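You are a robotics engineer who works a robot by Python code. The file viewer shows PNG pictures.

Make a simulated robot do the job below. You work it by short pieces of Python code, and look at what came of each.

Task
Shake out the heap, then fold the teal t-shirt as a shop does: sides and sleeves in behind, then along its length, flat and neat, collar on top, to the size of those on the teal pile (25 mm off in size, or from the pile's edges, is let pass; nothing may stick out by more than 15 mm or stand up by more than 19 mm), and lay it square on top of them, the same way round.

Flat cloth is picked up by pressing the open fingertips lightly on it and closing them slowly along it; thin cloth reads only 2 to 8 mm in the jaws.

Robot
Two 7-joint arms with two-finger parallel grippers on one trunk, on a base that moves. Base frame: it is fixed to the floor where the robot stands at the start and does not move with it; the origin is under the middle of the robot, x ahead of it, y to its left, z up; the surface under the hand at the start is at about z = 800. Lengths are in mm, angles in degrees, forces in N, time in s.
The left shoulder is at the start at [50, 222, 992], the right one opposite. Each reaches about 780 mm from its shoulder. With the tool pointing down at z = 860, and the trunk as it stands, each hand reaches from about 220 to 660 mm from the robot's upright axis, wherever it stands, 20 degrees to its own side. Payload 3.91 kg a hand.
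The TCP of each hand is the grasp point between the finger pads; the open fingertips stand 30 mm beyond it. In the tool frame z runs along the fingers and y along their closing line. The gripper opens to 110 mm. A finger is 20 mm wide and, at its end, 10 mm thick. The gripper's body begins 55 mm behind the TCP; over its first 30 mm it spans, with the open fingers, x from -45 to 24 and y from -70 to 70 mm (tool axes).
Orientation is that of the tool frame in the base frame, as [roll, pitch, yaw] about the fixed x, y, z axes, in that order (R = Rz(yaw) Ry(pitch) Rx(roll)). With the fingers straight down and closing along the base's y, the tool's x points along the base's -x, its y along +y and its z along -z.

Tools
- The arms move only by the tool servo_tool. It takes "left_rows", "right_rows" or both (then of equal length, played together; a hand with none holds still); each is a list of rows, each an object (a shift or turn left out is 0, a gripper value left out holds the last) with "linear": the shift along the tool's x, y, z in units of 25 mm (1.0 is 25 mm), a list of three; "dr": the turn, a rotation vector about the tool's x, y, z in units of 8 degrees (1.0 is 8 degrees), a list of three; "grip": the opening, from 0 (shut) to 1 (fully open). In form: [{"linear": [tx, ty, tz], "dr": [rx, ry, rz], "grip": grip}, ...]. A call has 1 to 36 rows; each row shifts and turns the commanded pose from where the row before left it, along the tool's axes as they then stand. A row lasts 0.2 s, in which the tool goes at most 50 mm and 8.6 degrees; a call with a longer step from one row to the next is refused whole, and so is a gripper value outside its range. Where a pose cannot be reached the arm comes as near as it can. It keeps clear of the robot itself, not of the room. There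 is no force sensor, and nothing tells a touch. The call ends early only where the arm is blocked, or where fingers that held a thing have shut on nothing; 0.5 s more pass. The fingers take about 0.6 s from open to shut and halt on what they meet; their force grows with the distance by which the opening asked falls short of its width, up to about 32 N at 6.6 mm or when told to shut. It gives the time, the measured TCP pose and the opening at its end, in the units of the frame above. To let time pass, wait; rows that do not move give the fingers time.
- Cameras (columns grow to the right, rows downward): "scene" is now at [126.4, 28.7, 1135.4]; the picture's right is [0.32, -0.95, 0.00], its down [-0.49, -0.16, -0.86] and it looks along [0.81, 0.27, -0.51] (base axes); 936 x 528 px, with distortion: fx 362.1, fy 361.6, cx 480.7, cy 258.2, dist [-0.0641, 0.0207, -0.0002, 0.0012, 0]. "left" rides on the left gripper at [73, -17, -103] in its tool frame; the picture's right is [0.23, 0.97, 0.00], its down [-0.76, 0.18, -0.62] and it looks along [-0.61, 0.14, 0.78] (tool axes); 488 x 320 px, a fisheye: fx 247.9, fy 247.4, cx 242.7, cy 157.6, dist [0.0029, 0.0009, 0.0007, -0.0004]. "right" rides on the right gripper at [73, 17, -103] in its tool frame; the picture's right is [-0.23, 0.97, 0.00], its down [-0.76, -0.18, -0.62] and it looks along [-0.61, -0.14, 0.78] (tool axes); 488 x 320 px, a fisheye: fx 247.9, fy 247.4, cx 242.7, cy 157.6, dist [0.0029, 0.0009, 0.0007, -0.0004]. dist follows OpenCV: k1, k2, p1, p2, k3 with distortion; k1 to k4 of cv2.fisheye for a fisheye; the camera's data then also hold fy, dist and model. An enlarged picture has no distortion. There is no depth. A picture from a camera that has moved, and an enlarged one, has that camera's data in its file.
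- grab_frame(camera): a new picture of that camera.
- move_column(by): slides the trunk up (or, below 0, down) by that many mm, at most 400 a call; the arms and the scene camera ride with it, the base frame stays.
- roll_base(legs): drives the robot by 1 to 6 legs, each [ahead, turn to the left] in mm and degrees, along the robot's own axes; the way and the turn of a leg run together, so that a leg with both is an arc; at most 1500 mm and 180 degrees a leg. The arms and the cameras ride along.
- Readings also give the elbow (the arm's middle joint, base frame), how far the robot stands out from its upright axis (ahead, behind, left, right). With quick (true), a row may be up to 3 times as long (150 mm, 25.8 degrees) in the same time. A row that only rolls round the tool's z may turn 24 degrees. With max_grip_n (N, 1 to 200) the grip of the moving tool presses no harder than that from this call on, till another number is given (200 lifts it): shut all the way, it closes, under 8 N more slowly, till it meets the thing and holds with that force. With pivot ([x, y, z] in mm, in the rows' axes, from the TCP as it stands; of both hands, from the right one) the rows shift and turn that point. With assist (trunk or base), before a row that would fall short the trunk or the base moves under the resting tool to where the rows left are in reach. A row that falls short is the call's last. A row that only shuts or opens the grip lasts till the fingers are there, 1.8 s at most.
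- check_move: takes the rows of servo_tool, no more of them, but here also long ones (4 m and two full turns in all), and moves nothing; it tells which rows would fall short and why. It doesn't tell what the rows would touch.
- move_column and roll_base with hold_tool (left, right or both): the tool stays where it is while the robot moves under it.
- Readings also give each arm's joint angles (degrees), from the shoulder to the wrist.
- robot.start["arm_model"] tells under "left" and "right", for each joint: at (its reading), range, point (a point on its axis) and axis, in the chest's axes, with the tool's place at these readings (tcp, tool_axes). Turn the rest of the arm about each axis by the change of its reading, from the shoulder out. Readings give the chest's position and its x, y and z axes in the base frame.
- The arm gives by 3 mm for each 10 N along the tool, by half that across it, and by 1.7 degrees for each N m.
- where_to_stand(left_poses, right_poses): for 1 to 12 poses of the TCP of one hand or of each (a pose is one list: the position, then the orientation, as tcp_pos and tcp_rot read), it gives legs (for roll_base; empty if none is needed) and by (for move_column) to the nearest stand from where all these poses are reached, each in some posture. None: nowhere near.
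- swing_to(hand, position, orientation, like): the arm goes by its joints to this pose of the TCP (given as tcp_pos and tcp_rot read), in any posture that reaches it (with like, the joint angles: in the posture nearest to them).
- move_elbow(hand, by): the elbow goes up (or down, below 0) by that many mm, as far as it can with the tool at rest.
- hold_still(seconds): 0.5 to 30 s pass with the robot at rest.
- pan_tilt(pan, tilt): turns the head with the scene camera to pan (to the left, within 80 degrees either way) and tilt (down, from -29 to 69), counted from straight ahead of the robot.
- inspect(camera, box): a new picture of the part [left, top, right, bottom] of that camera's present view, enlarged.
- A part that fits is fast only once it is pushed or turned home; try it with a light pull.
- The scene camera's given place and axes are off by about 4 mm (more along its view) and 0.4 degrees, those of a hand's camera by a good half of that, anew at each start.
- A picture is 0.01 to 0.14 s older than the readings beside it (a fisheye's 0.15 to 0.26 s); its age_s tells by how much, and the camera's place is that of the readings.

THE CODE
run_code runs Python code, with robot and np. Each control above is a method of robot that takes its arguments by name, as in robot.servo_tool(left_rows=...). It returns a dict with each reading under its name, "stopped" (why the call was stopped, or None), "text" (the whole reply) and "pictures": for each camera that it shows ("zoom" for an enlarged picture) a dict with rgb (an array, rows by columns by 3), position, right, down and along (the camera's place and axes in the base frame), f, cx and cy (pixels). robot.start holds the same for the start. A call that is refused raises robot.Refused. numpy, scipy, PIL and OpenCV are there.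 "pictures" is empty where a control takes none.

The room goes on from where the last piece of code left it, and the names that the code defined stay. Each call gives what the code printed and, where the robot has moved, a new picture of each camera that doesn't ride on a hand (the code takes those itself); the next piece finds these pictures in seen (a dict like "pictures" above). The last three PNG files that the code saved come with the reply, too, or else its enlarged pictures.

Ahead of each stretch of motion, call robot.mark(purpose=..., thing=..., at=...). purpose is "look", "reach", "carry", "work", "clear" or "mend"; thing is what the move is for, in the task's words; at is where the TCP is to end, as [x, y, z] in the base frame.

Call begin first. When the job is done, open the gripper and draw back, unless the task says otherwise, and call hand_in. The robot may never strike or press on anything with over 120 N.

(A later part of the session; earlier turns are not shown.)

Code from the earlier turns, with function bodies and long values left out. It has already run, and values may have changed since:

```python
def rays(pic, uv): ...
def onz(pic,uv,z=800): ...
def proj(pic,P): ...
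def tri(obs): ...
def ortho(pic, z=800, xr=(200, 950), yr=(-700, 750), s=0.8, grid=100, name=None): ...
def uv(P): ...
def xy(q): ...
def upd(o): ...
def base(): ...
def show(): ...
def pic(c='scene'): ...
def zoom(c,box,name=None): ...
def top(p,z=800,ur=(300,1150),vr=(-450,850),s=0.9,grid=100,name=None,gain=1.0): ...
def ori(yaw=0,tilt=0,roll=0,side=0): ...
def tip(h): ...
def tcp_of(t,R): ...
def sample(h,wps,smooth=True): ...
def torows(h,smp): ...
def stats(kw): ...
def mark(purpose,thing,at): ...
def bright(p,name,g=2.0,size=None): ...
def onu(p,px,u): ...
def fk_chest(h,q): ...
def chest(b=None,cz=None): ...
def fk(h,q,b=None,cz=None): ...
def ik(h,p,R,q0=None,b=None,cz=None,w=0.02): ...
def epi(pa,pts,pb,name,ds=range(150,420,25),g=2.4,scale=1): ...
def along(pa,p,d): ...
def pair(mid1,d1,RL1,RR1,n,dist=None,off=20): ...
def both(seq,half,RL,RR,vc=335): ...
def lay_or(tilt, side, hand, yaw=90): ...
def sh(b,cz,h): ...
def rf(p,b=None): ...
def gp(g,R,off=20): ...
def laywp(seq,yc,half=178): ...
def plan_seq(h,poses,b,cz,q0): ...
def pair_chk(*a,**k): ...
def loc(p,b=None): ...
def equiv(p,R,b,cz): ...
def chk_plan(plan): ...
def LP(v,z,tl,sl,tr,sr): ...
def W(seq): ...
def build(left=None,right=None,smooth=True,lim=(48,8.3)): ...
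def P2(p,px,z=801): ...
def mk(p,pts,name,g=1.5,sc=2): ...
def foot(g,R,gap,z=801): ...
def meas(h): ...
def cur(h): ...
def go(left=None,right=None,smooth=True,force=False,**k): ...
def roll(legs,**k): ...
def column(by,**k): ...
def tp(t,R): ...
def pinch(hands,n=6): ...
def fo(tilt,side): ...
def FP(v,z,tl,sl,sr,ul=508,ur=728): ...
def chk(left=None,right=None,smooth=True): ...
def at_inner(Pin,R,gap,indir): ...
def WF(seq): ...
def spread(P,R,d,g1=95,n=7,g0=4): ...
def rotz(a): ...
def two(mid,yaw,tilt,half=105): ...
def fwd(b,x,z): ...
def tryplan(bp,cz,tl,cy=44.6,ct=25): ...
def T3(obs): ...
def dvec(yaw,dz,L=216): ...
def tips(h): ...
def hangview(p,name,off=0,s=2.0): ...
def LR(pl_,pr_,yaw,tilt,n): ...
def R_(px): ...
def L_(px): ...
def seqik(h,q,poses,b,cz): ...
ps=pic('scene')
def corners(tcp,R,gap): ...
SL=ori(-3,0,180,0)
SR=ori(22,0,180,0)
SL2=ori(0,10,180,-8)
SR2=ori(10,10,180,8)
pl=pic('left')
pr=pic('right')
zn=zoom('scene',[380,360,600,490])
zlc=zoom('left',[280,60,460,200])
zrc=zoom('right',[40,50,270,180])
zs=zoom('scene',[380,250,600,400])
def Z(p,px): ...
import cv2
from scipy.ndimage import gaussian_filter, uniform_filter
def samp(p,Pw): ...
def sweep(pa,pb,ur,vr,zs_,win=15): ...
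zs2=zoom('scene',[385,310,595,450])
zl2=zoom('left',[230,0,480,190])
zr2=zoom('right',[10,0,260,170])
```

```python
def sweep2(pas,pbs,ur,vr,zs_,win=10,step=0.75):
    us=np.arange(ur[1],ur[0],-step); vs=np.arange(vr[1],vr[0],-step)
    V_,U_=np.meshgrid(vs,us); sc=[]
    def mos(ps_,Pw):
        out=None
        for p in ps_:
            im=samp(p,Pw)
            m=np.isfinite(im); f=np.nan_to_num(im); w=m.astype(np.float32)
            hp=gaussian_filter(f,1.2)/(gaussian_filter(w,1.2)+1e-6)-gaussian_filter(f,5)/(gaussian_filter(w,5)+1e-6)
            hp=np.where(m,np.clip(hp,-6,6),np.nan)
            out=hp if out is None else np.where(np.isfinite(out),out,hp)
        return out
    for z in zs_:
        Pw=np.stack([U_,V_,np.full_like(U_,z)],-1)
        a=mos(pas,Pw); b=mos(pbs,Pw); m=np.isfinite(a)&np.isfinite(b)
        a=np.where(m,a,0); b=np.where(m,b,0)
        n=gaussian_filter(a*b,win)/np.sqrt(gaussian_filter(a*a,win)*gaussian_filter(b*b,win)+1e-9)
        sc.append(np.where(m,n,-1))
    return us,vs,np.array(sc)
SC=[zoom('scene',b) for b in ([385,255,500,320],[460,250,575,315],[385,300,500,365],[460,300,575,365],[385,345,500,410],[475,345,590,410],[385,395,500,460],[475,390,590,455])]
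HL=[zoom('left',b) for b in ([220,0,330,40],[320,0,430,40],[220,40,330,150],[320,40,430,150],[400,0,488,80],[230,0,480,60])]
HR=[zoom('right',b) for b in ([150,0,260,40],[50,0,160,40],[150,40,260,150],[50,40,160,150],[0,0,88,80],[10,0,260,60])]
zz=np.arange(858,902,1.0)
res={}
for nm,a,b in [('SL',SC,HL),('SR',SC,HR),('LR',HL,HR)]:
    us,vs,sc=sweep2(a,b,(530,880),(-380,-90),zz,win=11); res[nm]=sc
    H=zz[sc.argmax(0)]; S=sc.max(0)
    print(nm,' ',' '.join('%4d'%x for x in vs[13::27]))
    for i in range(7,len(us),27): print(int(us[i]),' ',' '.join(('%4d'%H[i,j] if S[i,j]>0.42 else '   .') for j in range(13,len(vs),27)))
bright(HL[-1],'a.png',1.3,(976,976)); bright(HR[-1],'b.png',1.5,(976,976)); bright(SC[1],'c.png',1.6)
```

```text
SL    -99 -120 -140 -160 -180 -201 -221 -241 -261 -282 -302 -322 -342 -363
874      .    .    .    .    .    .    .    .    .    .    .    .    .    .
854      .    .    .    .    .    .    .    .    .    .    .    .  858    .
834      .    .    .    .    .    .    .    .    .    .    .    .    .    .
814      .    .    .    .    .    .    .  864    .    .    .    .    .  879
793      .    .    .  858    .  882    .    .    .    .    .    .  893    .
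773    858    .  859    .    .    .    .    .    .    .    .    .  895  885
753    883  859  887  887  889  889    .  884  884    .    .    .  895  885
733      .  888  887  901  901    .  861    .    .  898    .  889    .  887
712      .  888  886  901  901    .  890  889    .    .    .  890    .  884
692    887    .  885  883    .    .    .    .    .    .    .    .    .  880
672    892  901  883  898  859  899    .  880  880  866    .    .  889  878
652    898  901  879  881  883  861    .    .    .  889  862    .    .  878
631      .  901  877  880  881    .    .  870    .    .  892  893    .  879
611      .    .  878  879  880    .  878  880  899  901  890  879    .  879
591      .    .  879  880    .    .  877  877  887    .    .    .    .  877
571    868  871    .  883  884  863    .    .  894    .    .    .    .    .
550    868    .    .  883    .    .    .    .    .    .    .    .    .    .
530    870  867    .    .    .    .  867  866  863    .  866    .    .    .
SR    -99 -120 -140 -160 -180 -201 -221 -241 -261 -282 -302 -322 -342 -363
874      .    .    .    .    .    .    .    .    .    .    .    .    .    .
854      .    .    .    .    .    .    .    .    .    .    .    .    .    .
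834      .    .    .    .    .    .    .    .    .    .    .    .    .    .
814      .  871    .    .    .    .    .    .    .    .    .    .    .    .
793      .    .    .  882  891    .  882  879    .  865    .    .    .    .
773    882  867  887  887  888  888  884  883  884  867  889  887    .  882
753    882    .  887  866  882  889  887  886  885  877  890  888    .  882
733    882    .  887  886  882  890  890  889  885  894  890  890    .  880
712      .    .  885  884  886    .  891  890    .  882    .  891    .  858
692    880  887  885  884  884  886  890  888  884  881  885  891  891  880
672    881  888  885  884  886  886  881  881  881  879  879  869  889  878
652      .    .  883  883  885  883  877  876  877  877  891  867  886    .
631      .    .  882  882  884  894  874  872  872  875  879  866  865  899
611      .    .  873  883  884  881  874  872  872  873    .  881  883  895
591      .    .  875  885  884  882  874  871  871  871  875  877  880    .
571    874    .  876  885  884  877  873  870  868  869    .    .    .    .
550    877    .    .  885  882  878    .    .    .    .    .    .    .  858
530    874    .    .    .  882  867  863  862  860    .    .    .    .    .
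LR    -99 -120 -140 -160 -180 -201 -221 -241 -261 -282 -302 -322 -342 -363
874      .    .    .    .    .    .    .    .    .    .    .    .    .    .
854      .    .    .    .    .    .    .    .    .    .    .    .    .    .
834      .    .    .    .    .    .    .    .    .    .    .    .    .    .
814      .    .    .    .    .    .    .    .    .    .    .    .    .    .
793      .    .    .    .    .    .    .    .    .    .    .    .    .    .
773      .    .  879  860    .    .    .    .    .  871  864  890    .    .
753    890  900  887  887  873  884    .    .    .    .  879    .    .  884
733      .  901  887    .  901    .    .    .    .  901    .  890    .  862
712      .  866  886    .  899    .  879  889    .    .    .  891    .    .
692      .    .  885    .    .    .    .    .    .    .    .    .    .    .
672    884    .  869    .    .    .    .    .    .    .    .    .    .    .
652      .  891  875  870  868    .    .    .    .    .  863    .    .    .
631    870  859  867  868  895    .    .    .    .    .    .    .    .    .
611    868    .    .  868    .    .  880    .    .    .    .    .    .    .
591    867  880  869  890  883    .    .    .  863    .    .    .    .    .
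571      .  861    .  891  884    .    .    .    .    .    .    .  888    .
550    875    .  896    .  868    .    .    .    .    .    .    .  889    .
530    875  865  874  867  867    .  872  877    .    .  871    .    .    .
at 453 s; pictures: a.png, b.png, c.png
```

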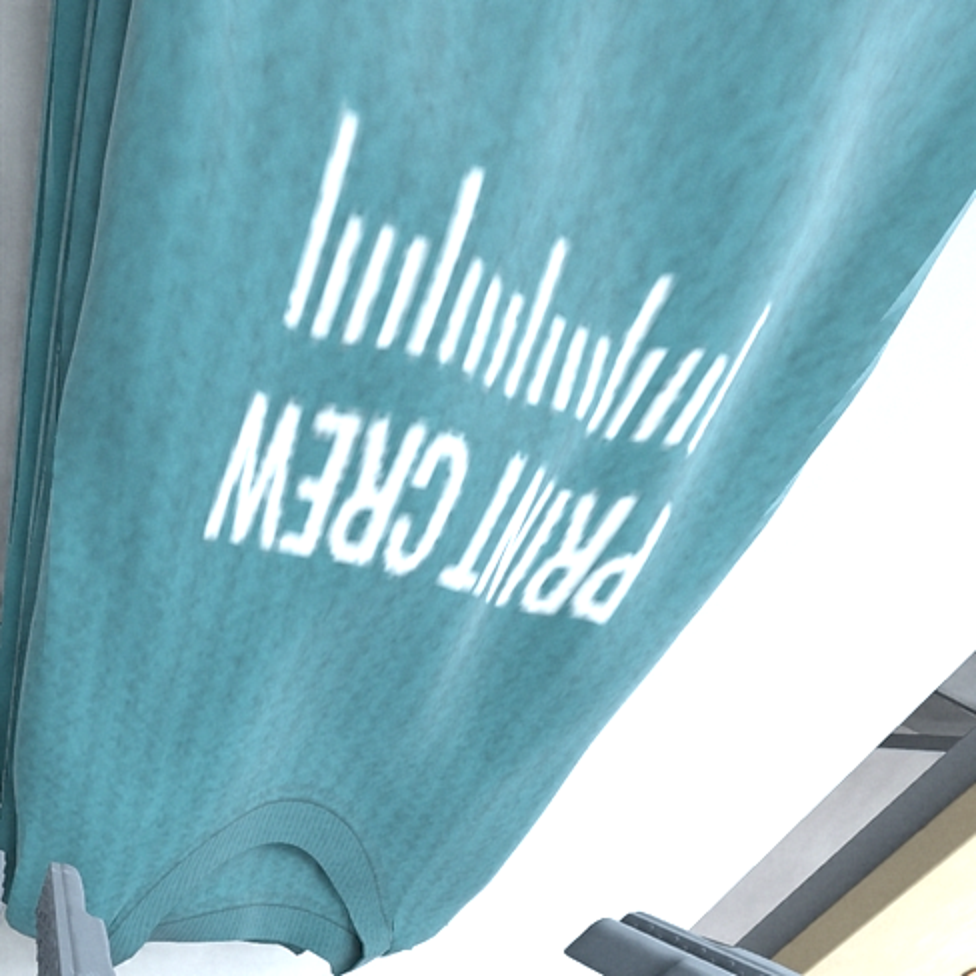

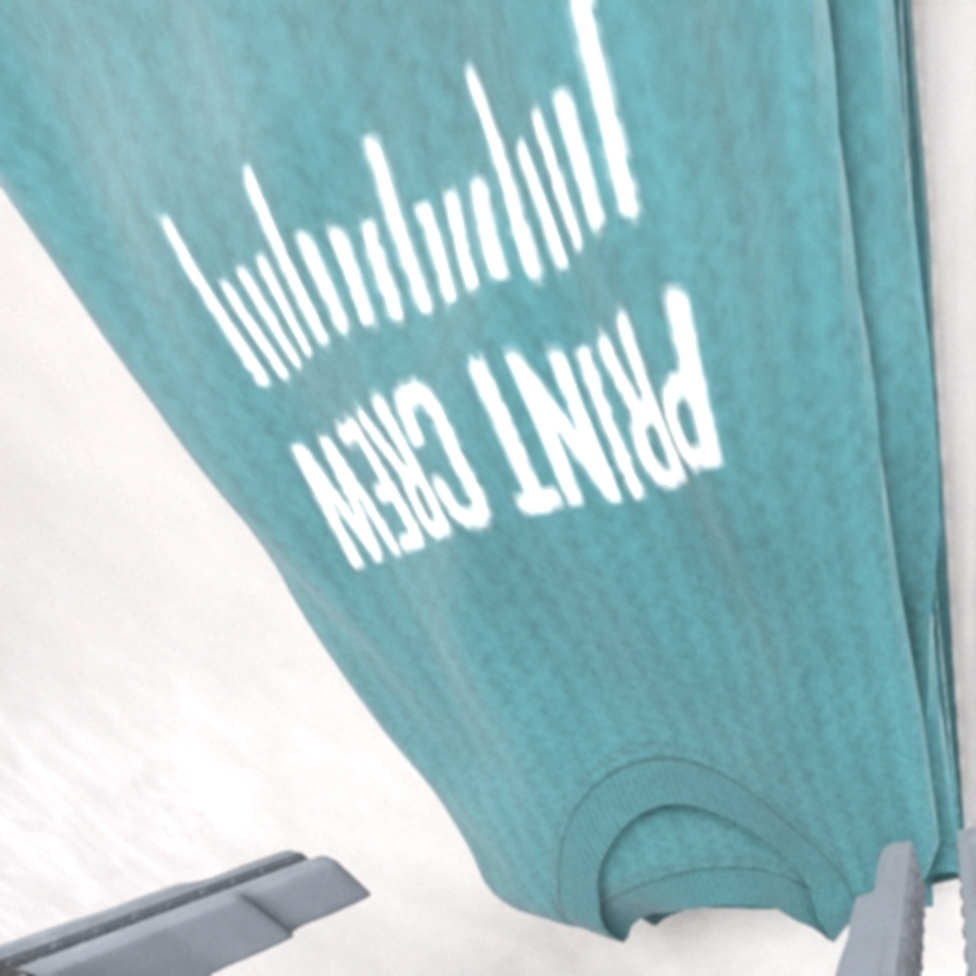

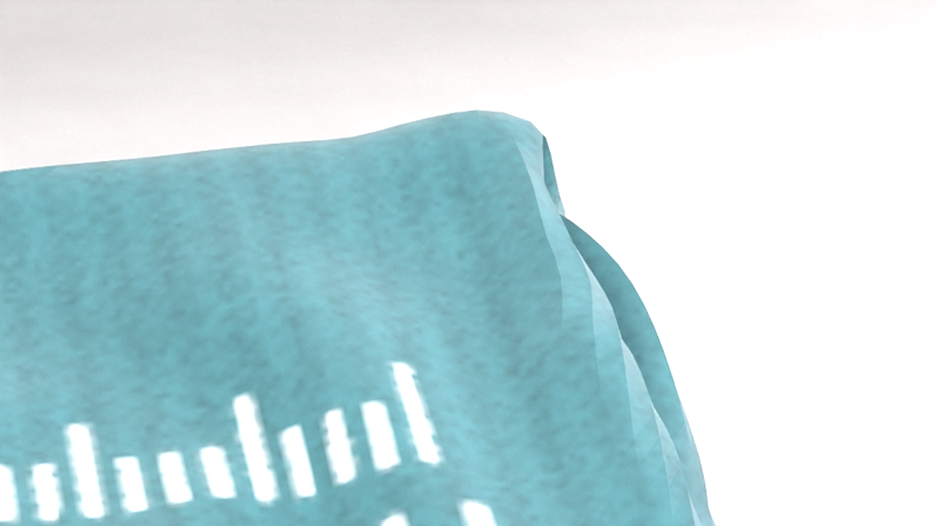

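```python
def PR_(t): return ori(4,t,180,0)
def pat(u,v,z,t,up=903,n=(2,2,2),g=None):
    R=PR_(t); dz=10*np.sin(np.radians(t))
    return [(n[0],tp([u,v,up+dz],R),R,g),(n[1],tp([u,v,z+dz],R),R,None),(n[2],tp([u,v,up+dz],R),R,None)]
mark('work','teal t-shirt: pat it flat',tp([695,-326,870],PR_(0)))
wl=pat(560,-172,865.5,0,up=900,n=(3,3,2))+pat(690,-145,870,0,n=(4,3,2))[:2]
wr=pat(551,-322,866,0,up=902,n=(3,3,2))+pat(690,-328,870,0,n=(4,3,2))[:2]
# keep the two gripper bodies apart at the neck tips
wl[0]=(3,tp([556,-160,900],ori(4,0,180,-6)),ori(4,0,180,-6),None); wl[1]=(3,tp([556,-160,866.5],ori(4,0,180,-6)),ori(4,0,180,-6),None); wl[2]=(2,tp([556,-160,900],ori(4,0,180,-6)),ori(4,0,180,-6),None)
wr[0]=(3,tp([552,-320,902],ori(4,0,180,6)),ori(4,0,180,6),3/110); wr[1]=(3,tp([550,-320,867],ori(4,0,180,6)),ori(4,0,180,6),None); wr[2]=(2,tp([550,-320,902],ori(4,0,180,6)),ori(4,0,180,6),None)
wr[3]=wr[3][:3]+(14/110,)
go(left=wl,right=wr)
print(tips('left'),tips('right'))
zs=zoom('scene',[350,240,650,500]); bright(zs,'a.png',1.6)
zn=zoom('scene',[380,360,600,490]); bright(zn,'b.png',1.7)
```

```text
left meas-cmd [1.1 0.6 1.1]
right meas-cmd [-0.6  0.7  0.3]
left uvz [ 691.1 -144.4  901.1] rot [179.6, -0.2, -9.8] gap 13.8 q [72.0, 24.0, -90.7, 79.9, -105.0, 78.9, 66.1] elb [ 540.7   96.7 1149. ]
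right uvz [ 689.4 -327.3  900.3] rot [179.7, -0.1, -10.1] gap 13.9 q [81.0, 19.3, -104.7, 74.7, -94.1, 71.0, 48.9] elb [ 509.5 -530.5 1186. ]
base [ 199.4 -204.3   -4.5] chest z 1236.2 t 457.0 out [600.0, 290.0, 390.0, 370.0] head [-0.1, 40.1]
[ 691.2 -144.6  871.1] [ 689.4 -327.5  870.3]
at 457 s; pictures: scene, a.png, b.png
```

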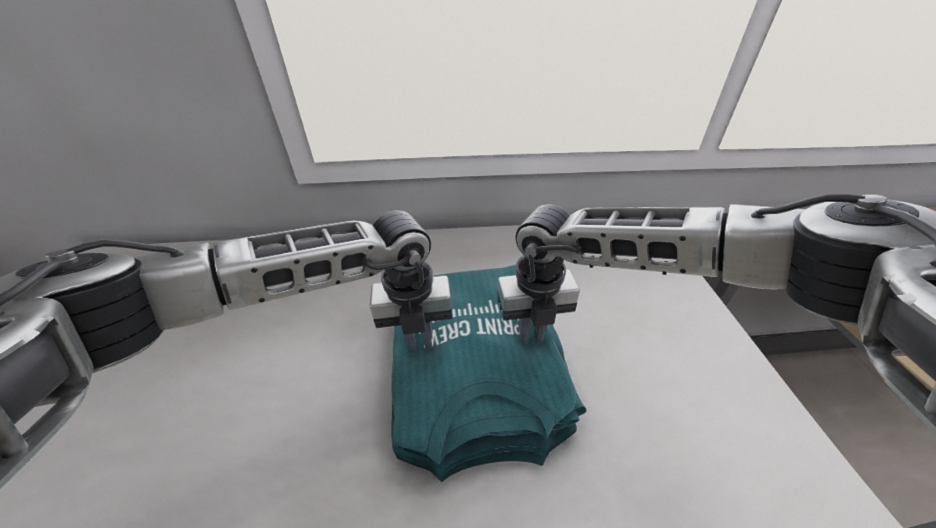

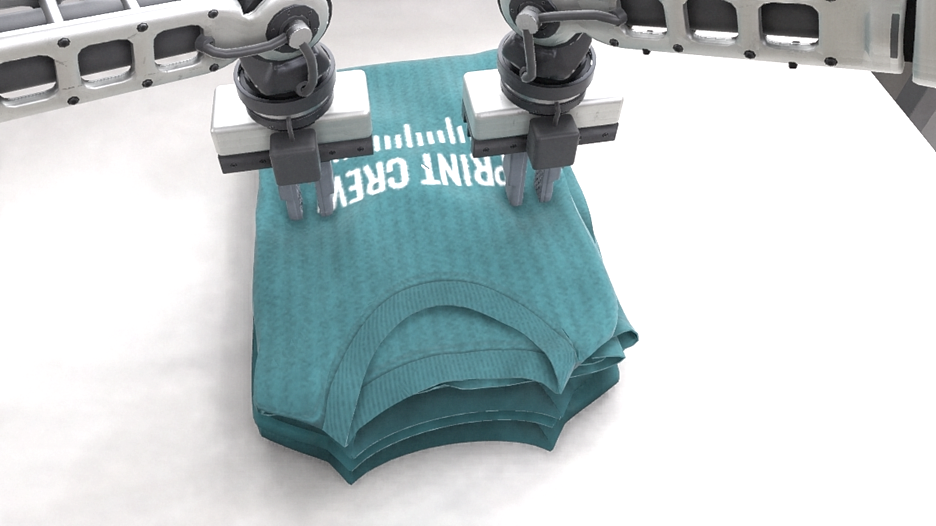

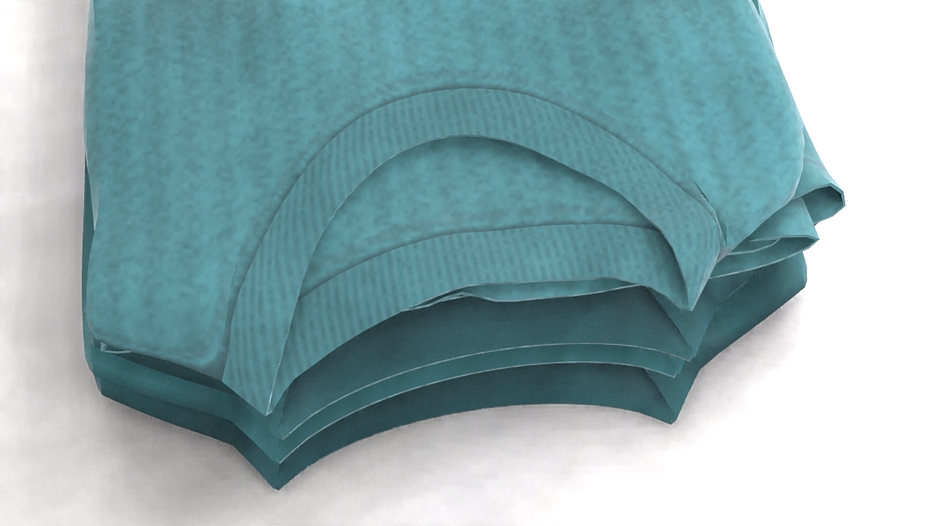

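```python
def up_(u,v,t,z=900): 
    R=PR_(t); return [(2,tp([u,v,z+10*np.sin(np.radians(t))],R),R,None)]
wl=up_(693,-145,0,898)+pat(738,-148,868,8,up=898,n=(1,2,2))+pat(785,-148,868,16,up=898,n=(1,2,2))+pat(828,-135,866.5,26,up=897,n=(2,2,2))+[(6,tp([800,-140,905],PR_(20)),PR_(20),None)]
wr=up_(693,-328,0,900)+pat(738,-329,868,10,up=900,n=(1,2,2))+pat(785,-328,868,20,up=900,n=(1,2,2))+pat(830,-327,866.5,28,up=900,n=(2,2,2))+pat(870,-330,865.5,34,up=900,n=(2,2,2))
mark('work','teal t-shirt: pat it flat',tp([870,-330,871],PR_(34)))
go(left=wl,right=wr,smooth=False)
zs=zoom('scene',[350,240,650,500]); bright(zs,'a.png',1.6)
pl=pic('left'); pr=pic('right'); bright(pl,'b.png',1.3,(976,640)); bright(pr,'c.png',1.5,(976,640))
```

```text
left meas-cmd [0.2 1.2 0.9]
right meas-cmd [-0.2  0.5 -2.3]
left uvz [ 789.9 -139.5  934.1] rot [179.6, -20.2, -9.8] gap 13.8 q [76.7, 20.9, -92.5, 71.4, -118.1, 69.6, 65.3] elb [ 550.8   80.7 1169. ]
right uvz [ 853.  -330.7  928.2] rot [180.0, -33.7, -9.7] gap 13.9 q [79.7, 11.1, -104.1, 52.1, -113.7, 44.9, 47.1] elb [ 519.7 -488.8 1178. ]
base [ 199.3 -204.4   -4.5] chest z 1235.9 t 462.7 out [690.0, 290.0, 370.0, 330.0] head [-0.1, 40.1]
at 463 s; pictures: scene, a.png, b.png, c.png
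```

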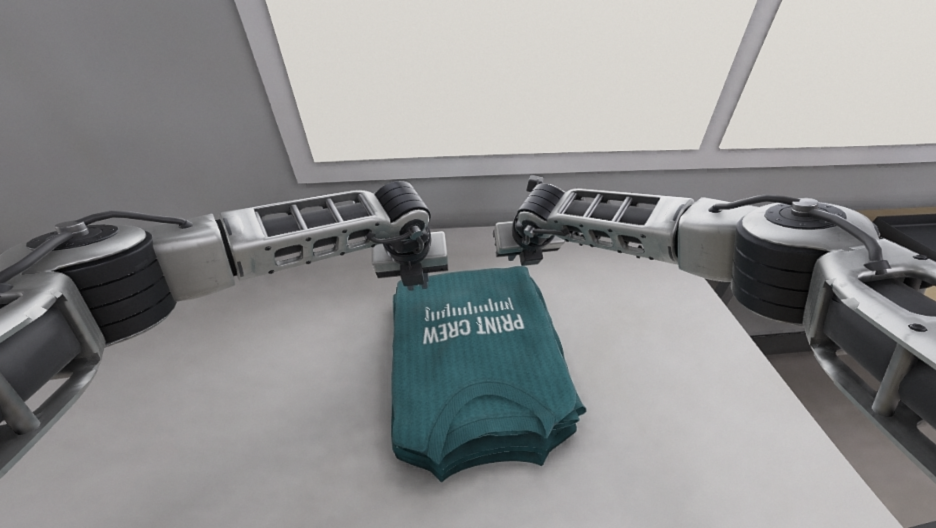

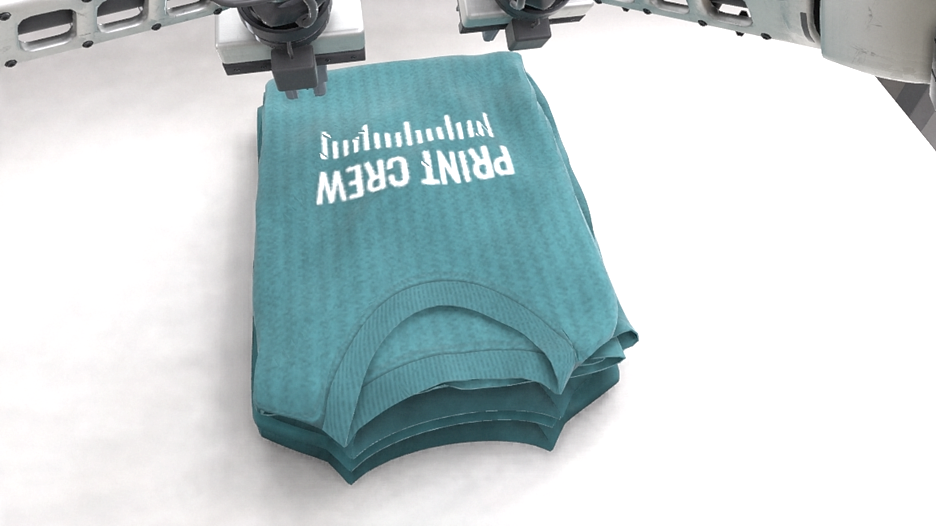

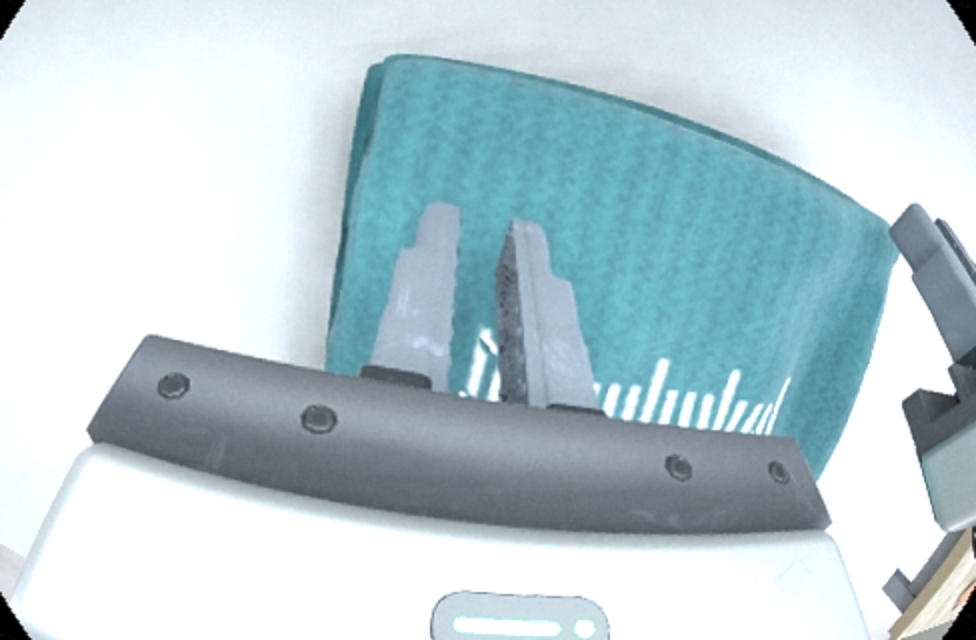

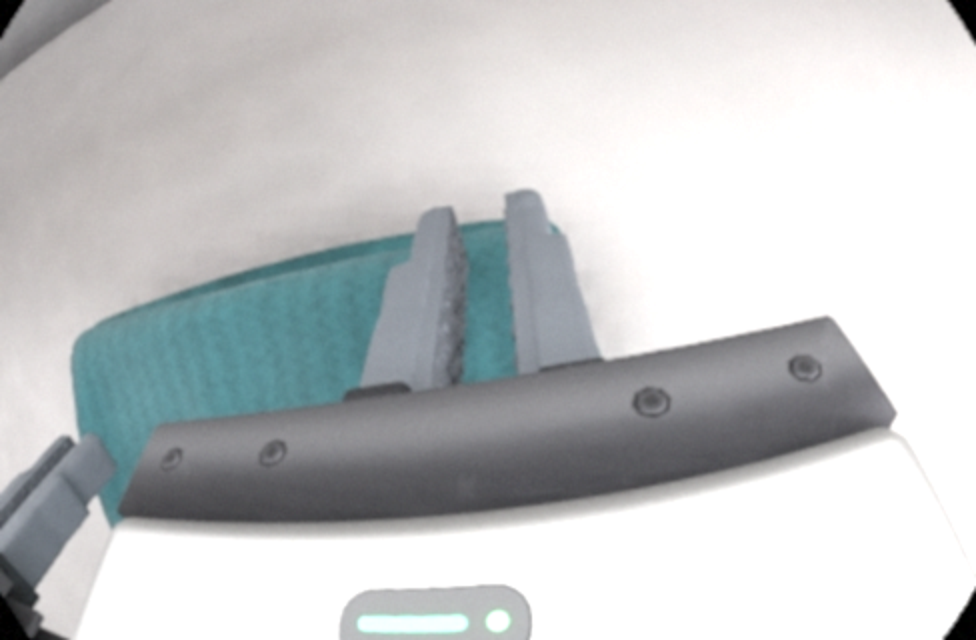

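```python
SC_old=SC
SC=[zoom('scene',b) for b in ([385,255,500,320],[460,250,575,315],[385,300,500,365],[460,300,575,365],[385,345,500,410],[475,345,590,410])]
HL=[zoom('left',b) for b in ([160,20,290,150],[270,40,400,170],[340,90,470,220],[150,120,280,250],[270,130,400,260])]
zz=np.arange(860,902,1.0)
us,vs,sc=sweep2(SC,HL,(700,880),(-370,-85),zz,win=11)
H=zz[sc.argmax(0)]; S=sc.max(0)
print('   ',' '.join('%4d'%x for x in vs[13::27]))
for i in range(7,len(us),20): print(int(us[i]),' '.join(('%4d'%H[i,j] if S[i,j]>0.4 else '   .') for j in range(13,len(vs),27)))
# change of height in the scene view: match old and new pictures along u on the plane z=885
U0=np.arange(880,640,-0.5); V0=np.arange(-90,-375,-0.5); V_,U_=np.meshgrid(V0,U0)
def mos(ps_,Pw):
    out=None
    for p in ps_:
        im=samp(p,Pw); m=np.isfinite(im); f=np.nan_to_num(im); w=m.astype(np.float32)
        hp=gaussian_filter(f,1.2)/(gaussian_filter(w,1.2)+1e-6)-gaussian_filter(f,6)/(gaussian_filter(w,6)+1e-6)
        hp=np.where(m,np.clip(hp,-6,6),np.nan); out=hp if out is None else np.where(np.isfinite(out),out,hp)
    return np.nan_to_num(out)
Pw=np.stack([U_,V_,np.full_like(U_,885)],-1)
A_=mos(SC_old,Pw); B_=mos(SC,Pw)
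best=np.full(A_.shape,-1.); bd=np.zeros(A_.shape)
for du in range(-12,36):
    for dv in range(-8,9,2):
        Bs=np.roll(B_,(-du,-dv),(0,1))
        n=gaussian_filter(A_*Bs,14)/np.sqrt(gaussian_filter(A_*A_,14)*gaussian_filter(Bs*Bs,14)+1e-9)
        k=n>best; best[k]=n[k]; bd[k]=du*0.5
print('drop (mm)')
for i in range(30,len(U0),40): print(int(U0[i]),' '.join(('%4d'%round(bd[i,j]*(1400-885)/(U0[i]-310)) if best[i,j]>0.45 else '   .') for j in range(20,len(V0),40)))
print(ps['position'] if False else uv(SC[0]['position']))
bright(SC[1],'a.png',1.6); bright(HL[2],'b.png',1.3,(976,976))
```

```text
-94 -115 -135 -155 -175 -196 -216 -236 -256 -277 -297 -317 -337 -358
874    .    .    .    .  877  878  879  879  879  880  880  882  882    .
859    .  882    .  876  877  878  879  879  879  881  880  882    .    .
844    .    .  883    .  877    .  879    .    .    .    .  883    .  878
829    .    .    .    .  884  885  881  882  885  887  871    .    .  876
814    .    .    .    .  882  885  881  882    .  886  871  879    .  876
799  883    .    .    .    .  886  885    .    .  886    .    .    .  877
784  889    .  862  880    .    .  887  887  888  888    .  881  895  878
769  888    .  872  888    .    .  887  886  886    .  881  881  896  879
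754  860    .  888  888    .    .  887  885  886  887  862  882  897  882
739  868    .  887  884    .  886  887  887  888  888    .    .    .  883
724  860    .    .    .    .    .    .    .    .    .    .    .    .  882
709    .    .    .    .    .    .    .    .    .    .  881    .    .    .
drop (mm)
865    .    .    .    .    0    0    0    0    0    0    3    5    6    .
845    .   -6    .    0    0    0    0    1    0    0    1    3    5    1
825    2    .    .    0    0    0    0    0    1    2   14    3   -4   -4
805    2   18    2    2    1   -1   -2   -1    0    3    5    3   18    6
785    3    2    3    3    1   -1   -3   -3   -2    0    6    2    2    3
765    3    2    2    2    2    0   -1   -2   -2    0    6    4    2   -5
745   -7    4    0    1    1    1    1   -2   -2   -2    4    5    4   -7
725    .    2    0    1    0    1    0   -2   -2   -2    3    4    4   18
705    .    1    1    1    1   -1   -2   -1    1   -3    0    4    3    2
685   24    .    1    1    1   -1   -2   -1    0   -3   -1    1    1    0
665   19    .    0    1   -1   -2   -2   -1   -1   -1   -1    0   -1   -9
645    6    .   -1    0   -2   -2   -2   -2   -2   -2   -2   -2   -2   -1
[ 325.9 -212.8 1364.7]
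at 463 s; pictures: a.png, b.png
```

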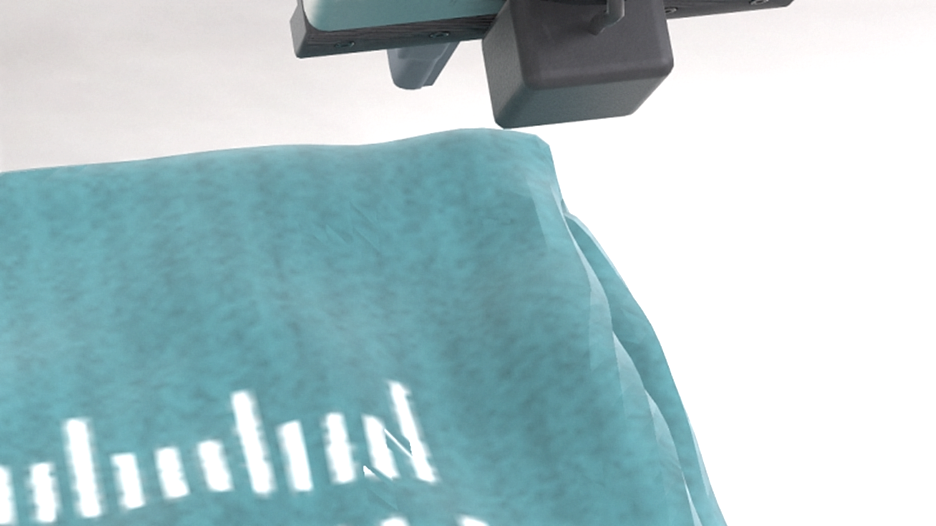

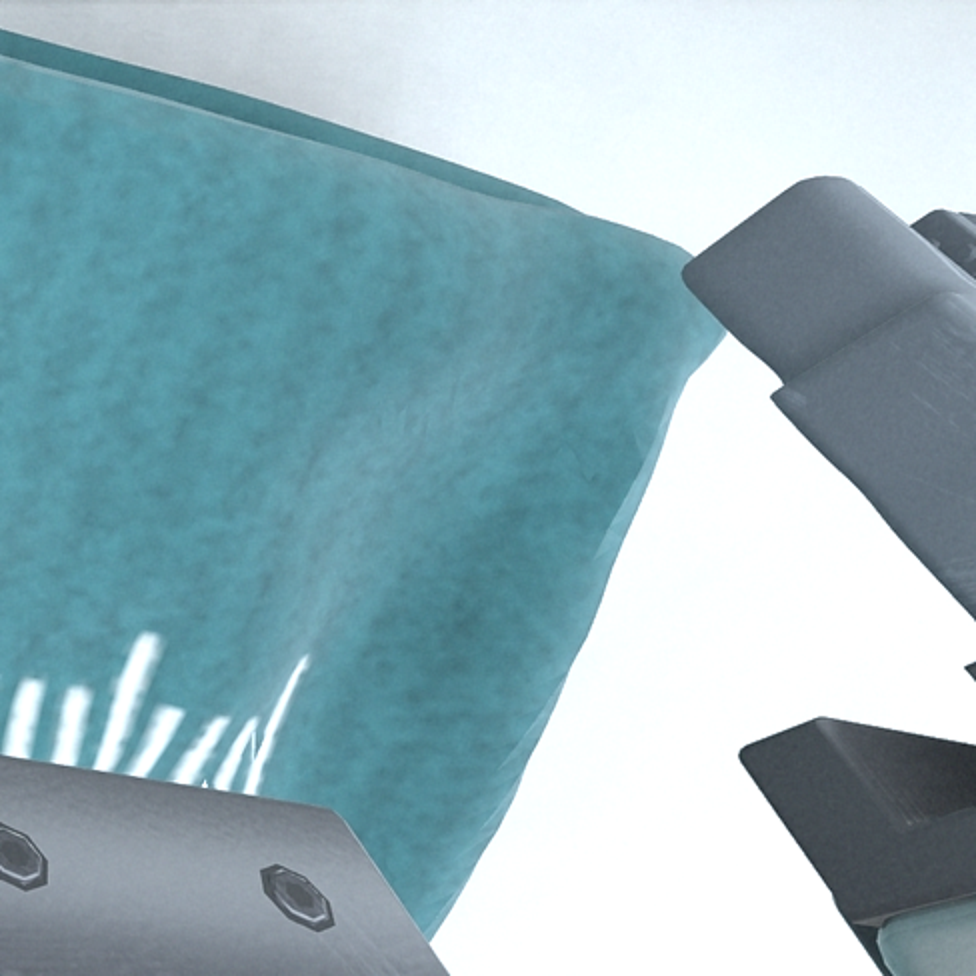

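```python
RE=ori(4,15,180,0)
wl=pat(803,-238,866,20,up=901,n=(4,2,2),g=36/110)+pat(757,-240,867,12,up=901,n=(1,2,2))+pat(711,-240,867,4,up=901,n=(1,2,2))
wr=[(4,tp([835,-440,960],PR_(30)),PR_(30),0.5),(6,tp([690,-490,1000],RE),RE,1.0),(8,None,None,None)]
mark('work','teal t-shirt: pat it flat',tp([711,-240,868],PR_(4)))
go(left=wl,right=wr,smooth=False)
mark('clear','teal t-shirt: hands clear of the pile',tp([660,15,1000],RE))
go(left=[(2,tp([705,-205,945],PR_(6)),PR_(6),None),(6,tp([660,15,1000],RE),RE,1.0)])
ps=pic('scene'); zs=zoom('scene',[350,240,650,500]); bright(zs,'a.png',1.6)
pl=pic('left'); pr=pic('right'); bright(pl,'b.png',1.3,(976,640)); bright(pr,'c.png',1.5,(976,640))
```

```text
left meas-cmd [0.6 0.9 0.9]
right meas-cmd [ 0.6 -0.  -1.7]
left uvz [ 709.6 -239.2  932.5] rot [179.8, -3.9, -9.8] gap 35.9 q [74.8, 7.2, -88.2, 66.7, -107.5, 82.3, 69.0] elb [ 556.1    9.8 1157. ]
right uvz [ 682.9 -490.6 1027.3] rot [-179.9, -14.7, -9.6] gap 110.0 q [96.4, 53.1, -103.0, 99.8, -96.9, 70.0, 39.6] elb [ 408.  -669.2 1252. ]
base [ 199.3 -204.4   -4.5] chest z 1234.9 t 466.7 out [600.0, 290.0, 300.0, 520.0] head [-0.1, 40.1]
left meas-cmd [-0.3  0.9 -0.7]
left uvz [ 651.9   15.4 1028.3] rot [179.7, -14.8, -9.7] gap 110.0 q [81.0, 61.6, -84.1, 117.9, -108.0, 83.7, 65.5] elb [ 444.7  254.1 1213. ]
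right uvz [ 683.  -490.7 1027.2] rot [-179.9, -14.7, -9.6] gap 110.0 q [96.4, 53.1, -103.0, 99.8, -96.9, 69.9, 39.6] elb [ 408.  -669.2 1253. ]
base [ 199.3 -204.4   -4.5] chest z 1235.5 t 469.0 out [570.0, 290.0, 540.0, 520.0] head [-0.1, 40.1]
at 469 s; pictures: scene, a.png, b.png, c.png
```

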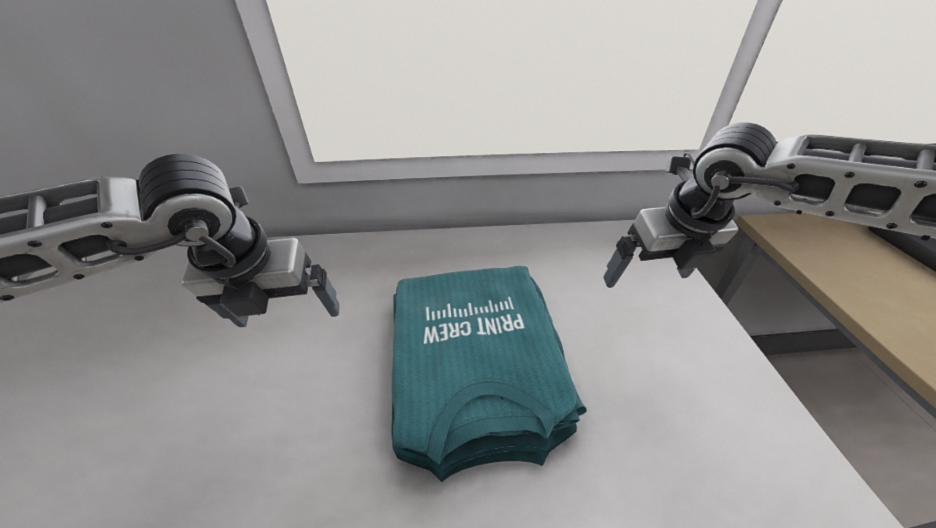

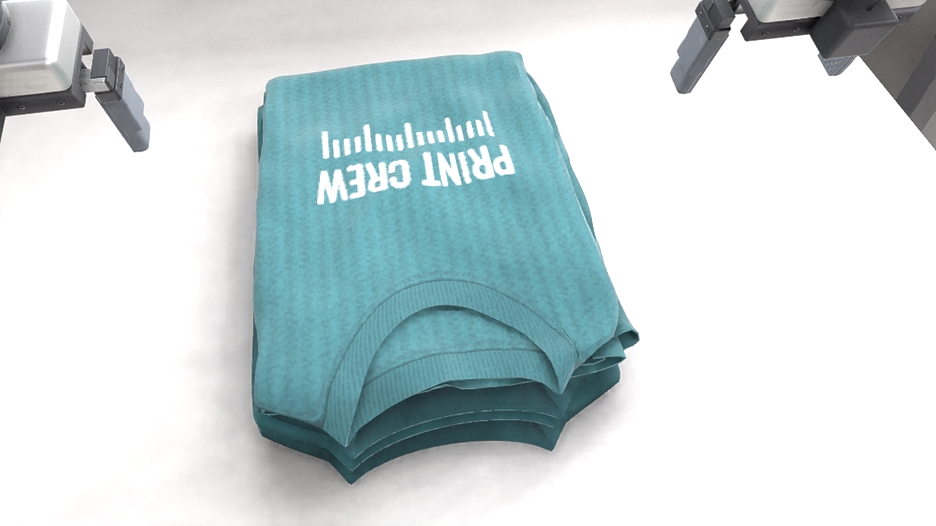

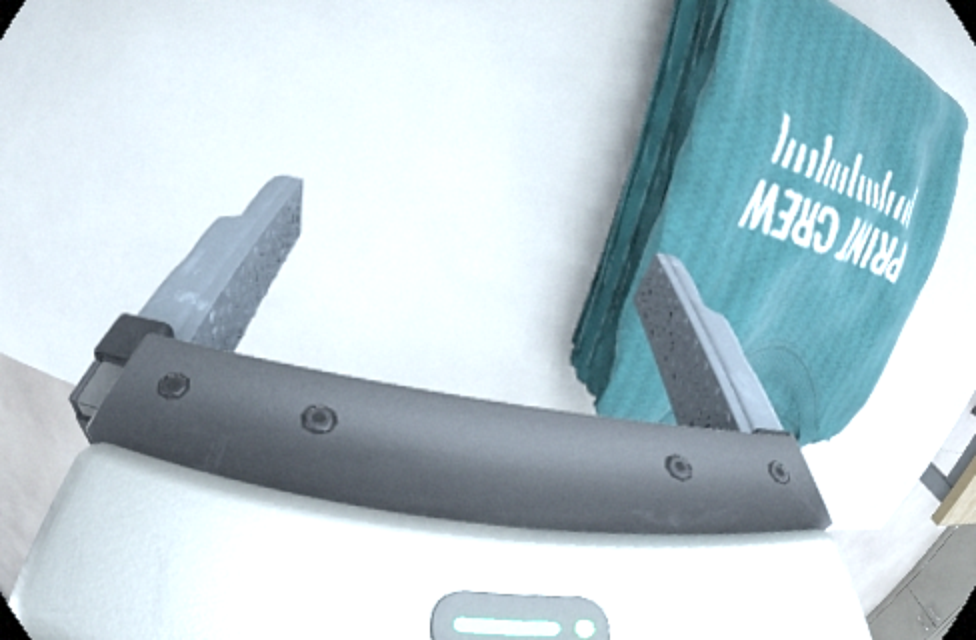

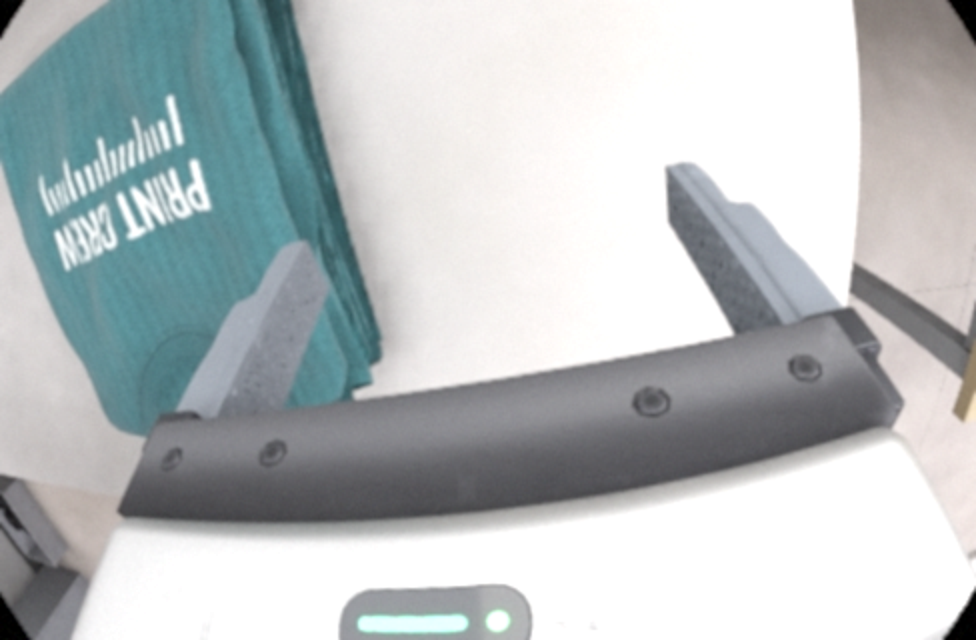

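```python
zl=zoom('left',[270,0,488,230]); zr=zoom('right',[0,0,220,230])
bright(zl,'a.png',1.3,(976,976)); bright(zr,'b.png',1.5,(976,976))
top(zs,z=876,ur=(480,920),vr=(-440,-30),s=2.0,grid=50,name='c.png',gain=1.5)
SC=[zoom('scene',b) for b in ([385,255,500,320],[460,250,575,315],[385,300,500,365],[460,300,575,365],[385,345,500,410],[475,345,590,410],[385,395,500,460],[475,390,590,455])]
HL=[zoom('left',b) for b in ([330,0,430,80],[400,20,488,110],[310,70,410,160],[390,90,480,180],[290,140,390,230],[360,150,450,230])]
HR=[zoom('right',b) for b in ([60,0,160,80],[0,10,90,100],[70,70,170,160],[0,80,100,170],[100,140,200,220],[30,140,120,230])]
zz=np.arange(860,902,1.0)
_,_,s1=sweep2(SC,HL,(520,880),(-385,-85),zz,win=11)
us,vs,s2=sweep2(SC,HR,(520,880),(-385,-85),zz,win=11)
sc=np.clip(s1,0,1)+np.clip(s2,0,1); H=zz[sc.argmax(0)]; S=sc.max(0)
print('   ',' '.join('%4d'%x for x in vs[20::27]))
for i in range(14,len(us),27): print(int(us[i]),' '.join(('%4d'%H[i,j] if S[i,j]>0.6 else '   .') for j in range(20,len(vs),27)))
ok=S>0.8; print(np.percentile(H[ok],[5,25,50,75,95,99]))
```

```text
-100 -120 -140 -160 -181 -201 -221 -241 -262 -282 -302 -322 -343 -363 -383
869  866  866  867  869  870  871  872  872  893  893  889  873  873    .    .
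849  881  884  884  886  888  890  891  891  894  894  890  880    .  875  901
829  879  879  877  878  879  880  878  879  883  884    .  879    .  874  874
808  880  894  877  877  878  891  878  879  883  884  879    .    .  875  875
788  879    .  860  878    .  893  880  879  880  884  881  880  891  877  876
768  878  865    .  872  886  885  881  880  879    .  882  881  891  878  878
748  878  866  886  885  886  874  890  890  890  883  884  883    .  880  880
727  878  898  885  883  894  883  869  885  881    .  885  884  886  879  879
707  879  866  883  882    .    .  887  884    .    .  884  885  887  878  878
687  879    .  882  881    .  885  885  882  878  878    .  885  887  874  874
667  880  897  893  892  861    .  878  877  877  877  877    .    .    .  860
646  878    .  882  892  861    .    .  886    .  887    .    .    .  876  876
626  876    .    .  874    .    .  872  870  870    .    .    .    .  877  877
606  873  873    .    .  884    .  871  870    .    .    .    .    .  878  878
586  874  874  876    .  885  873  871    .    .    .    .    .  878    .  869
565    .  866    .    .    .  881    .    .    .    .    .    .    .    .  867
545  878    .    .    .    .    .    .    .    .    .    .    .    .    .    .
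525    .    .    .    .    .    .  901  868  900  864    .    .    .  863    .
[868. 877. 880. 885. 892. 895.]
at 469 s; pictures: a.png, b.png, c.png
```

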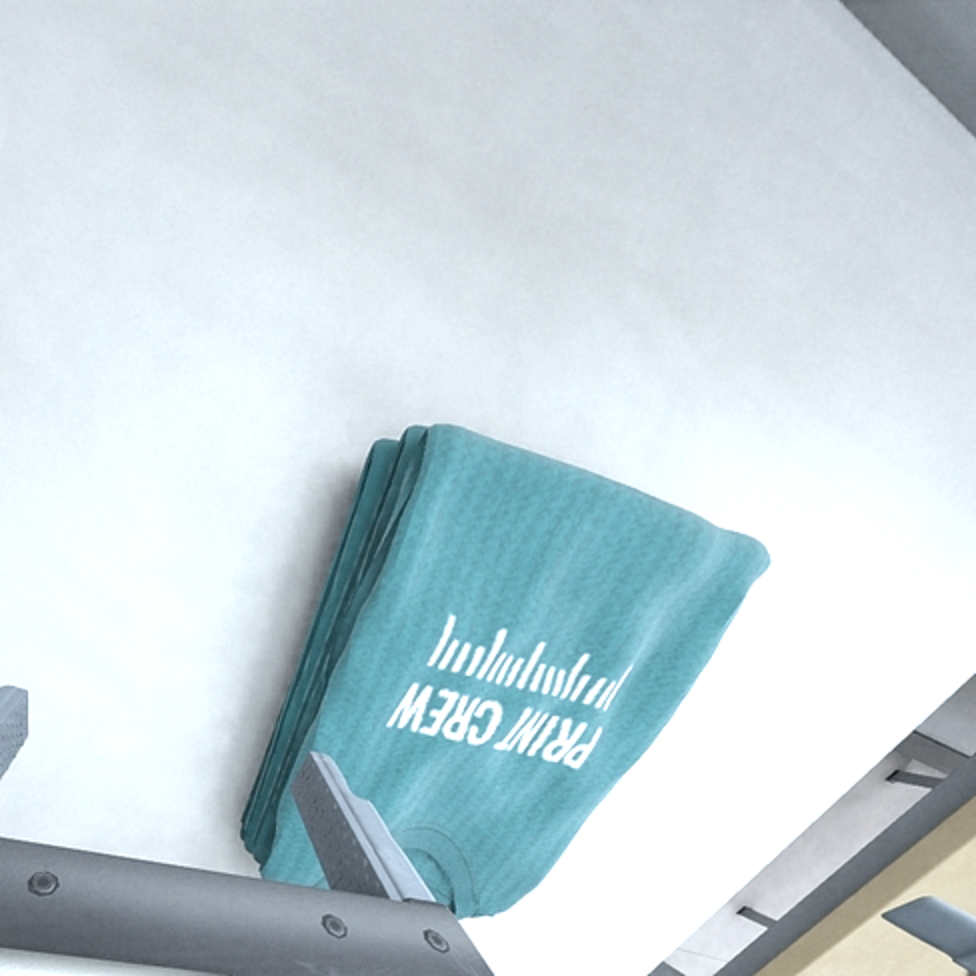

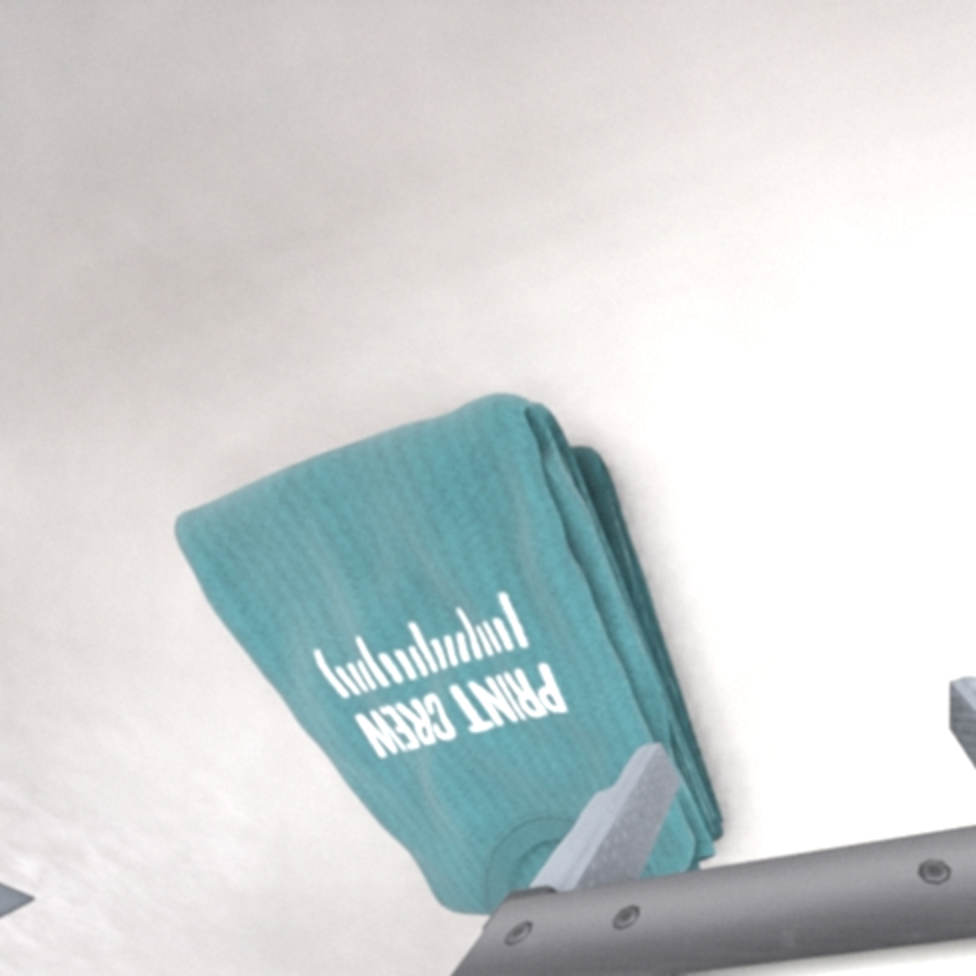

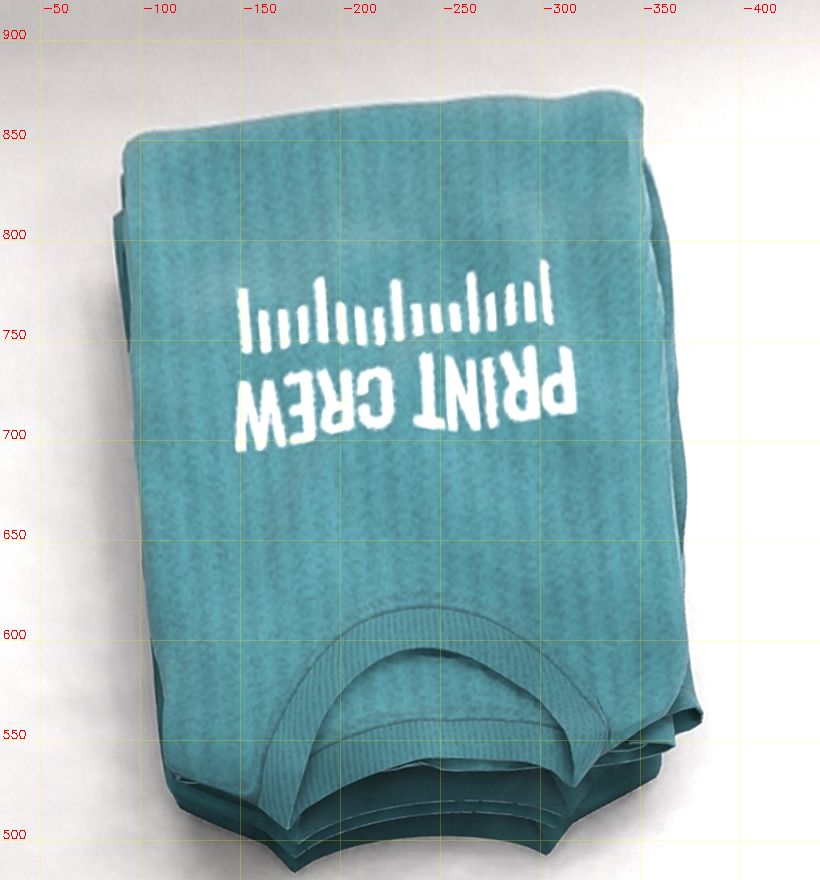

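```python
z5=zoom('scene',[535,370,600,440]); bright(z5,'a.png',1.7)
z6=zoom('right',[135,140,205,210]); bright(z6,'b.png',1.7,(976,976))
top(z5,z=868,ur=(520,660),vr=(-410,-310),s=7.0,grid=10,name='c.png',gain=1.7)
```

```text
at 469 s; pictures: a.png, b.png, c.png
```

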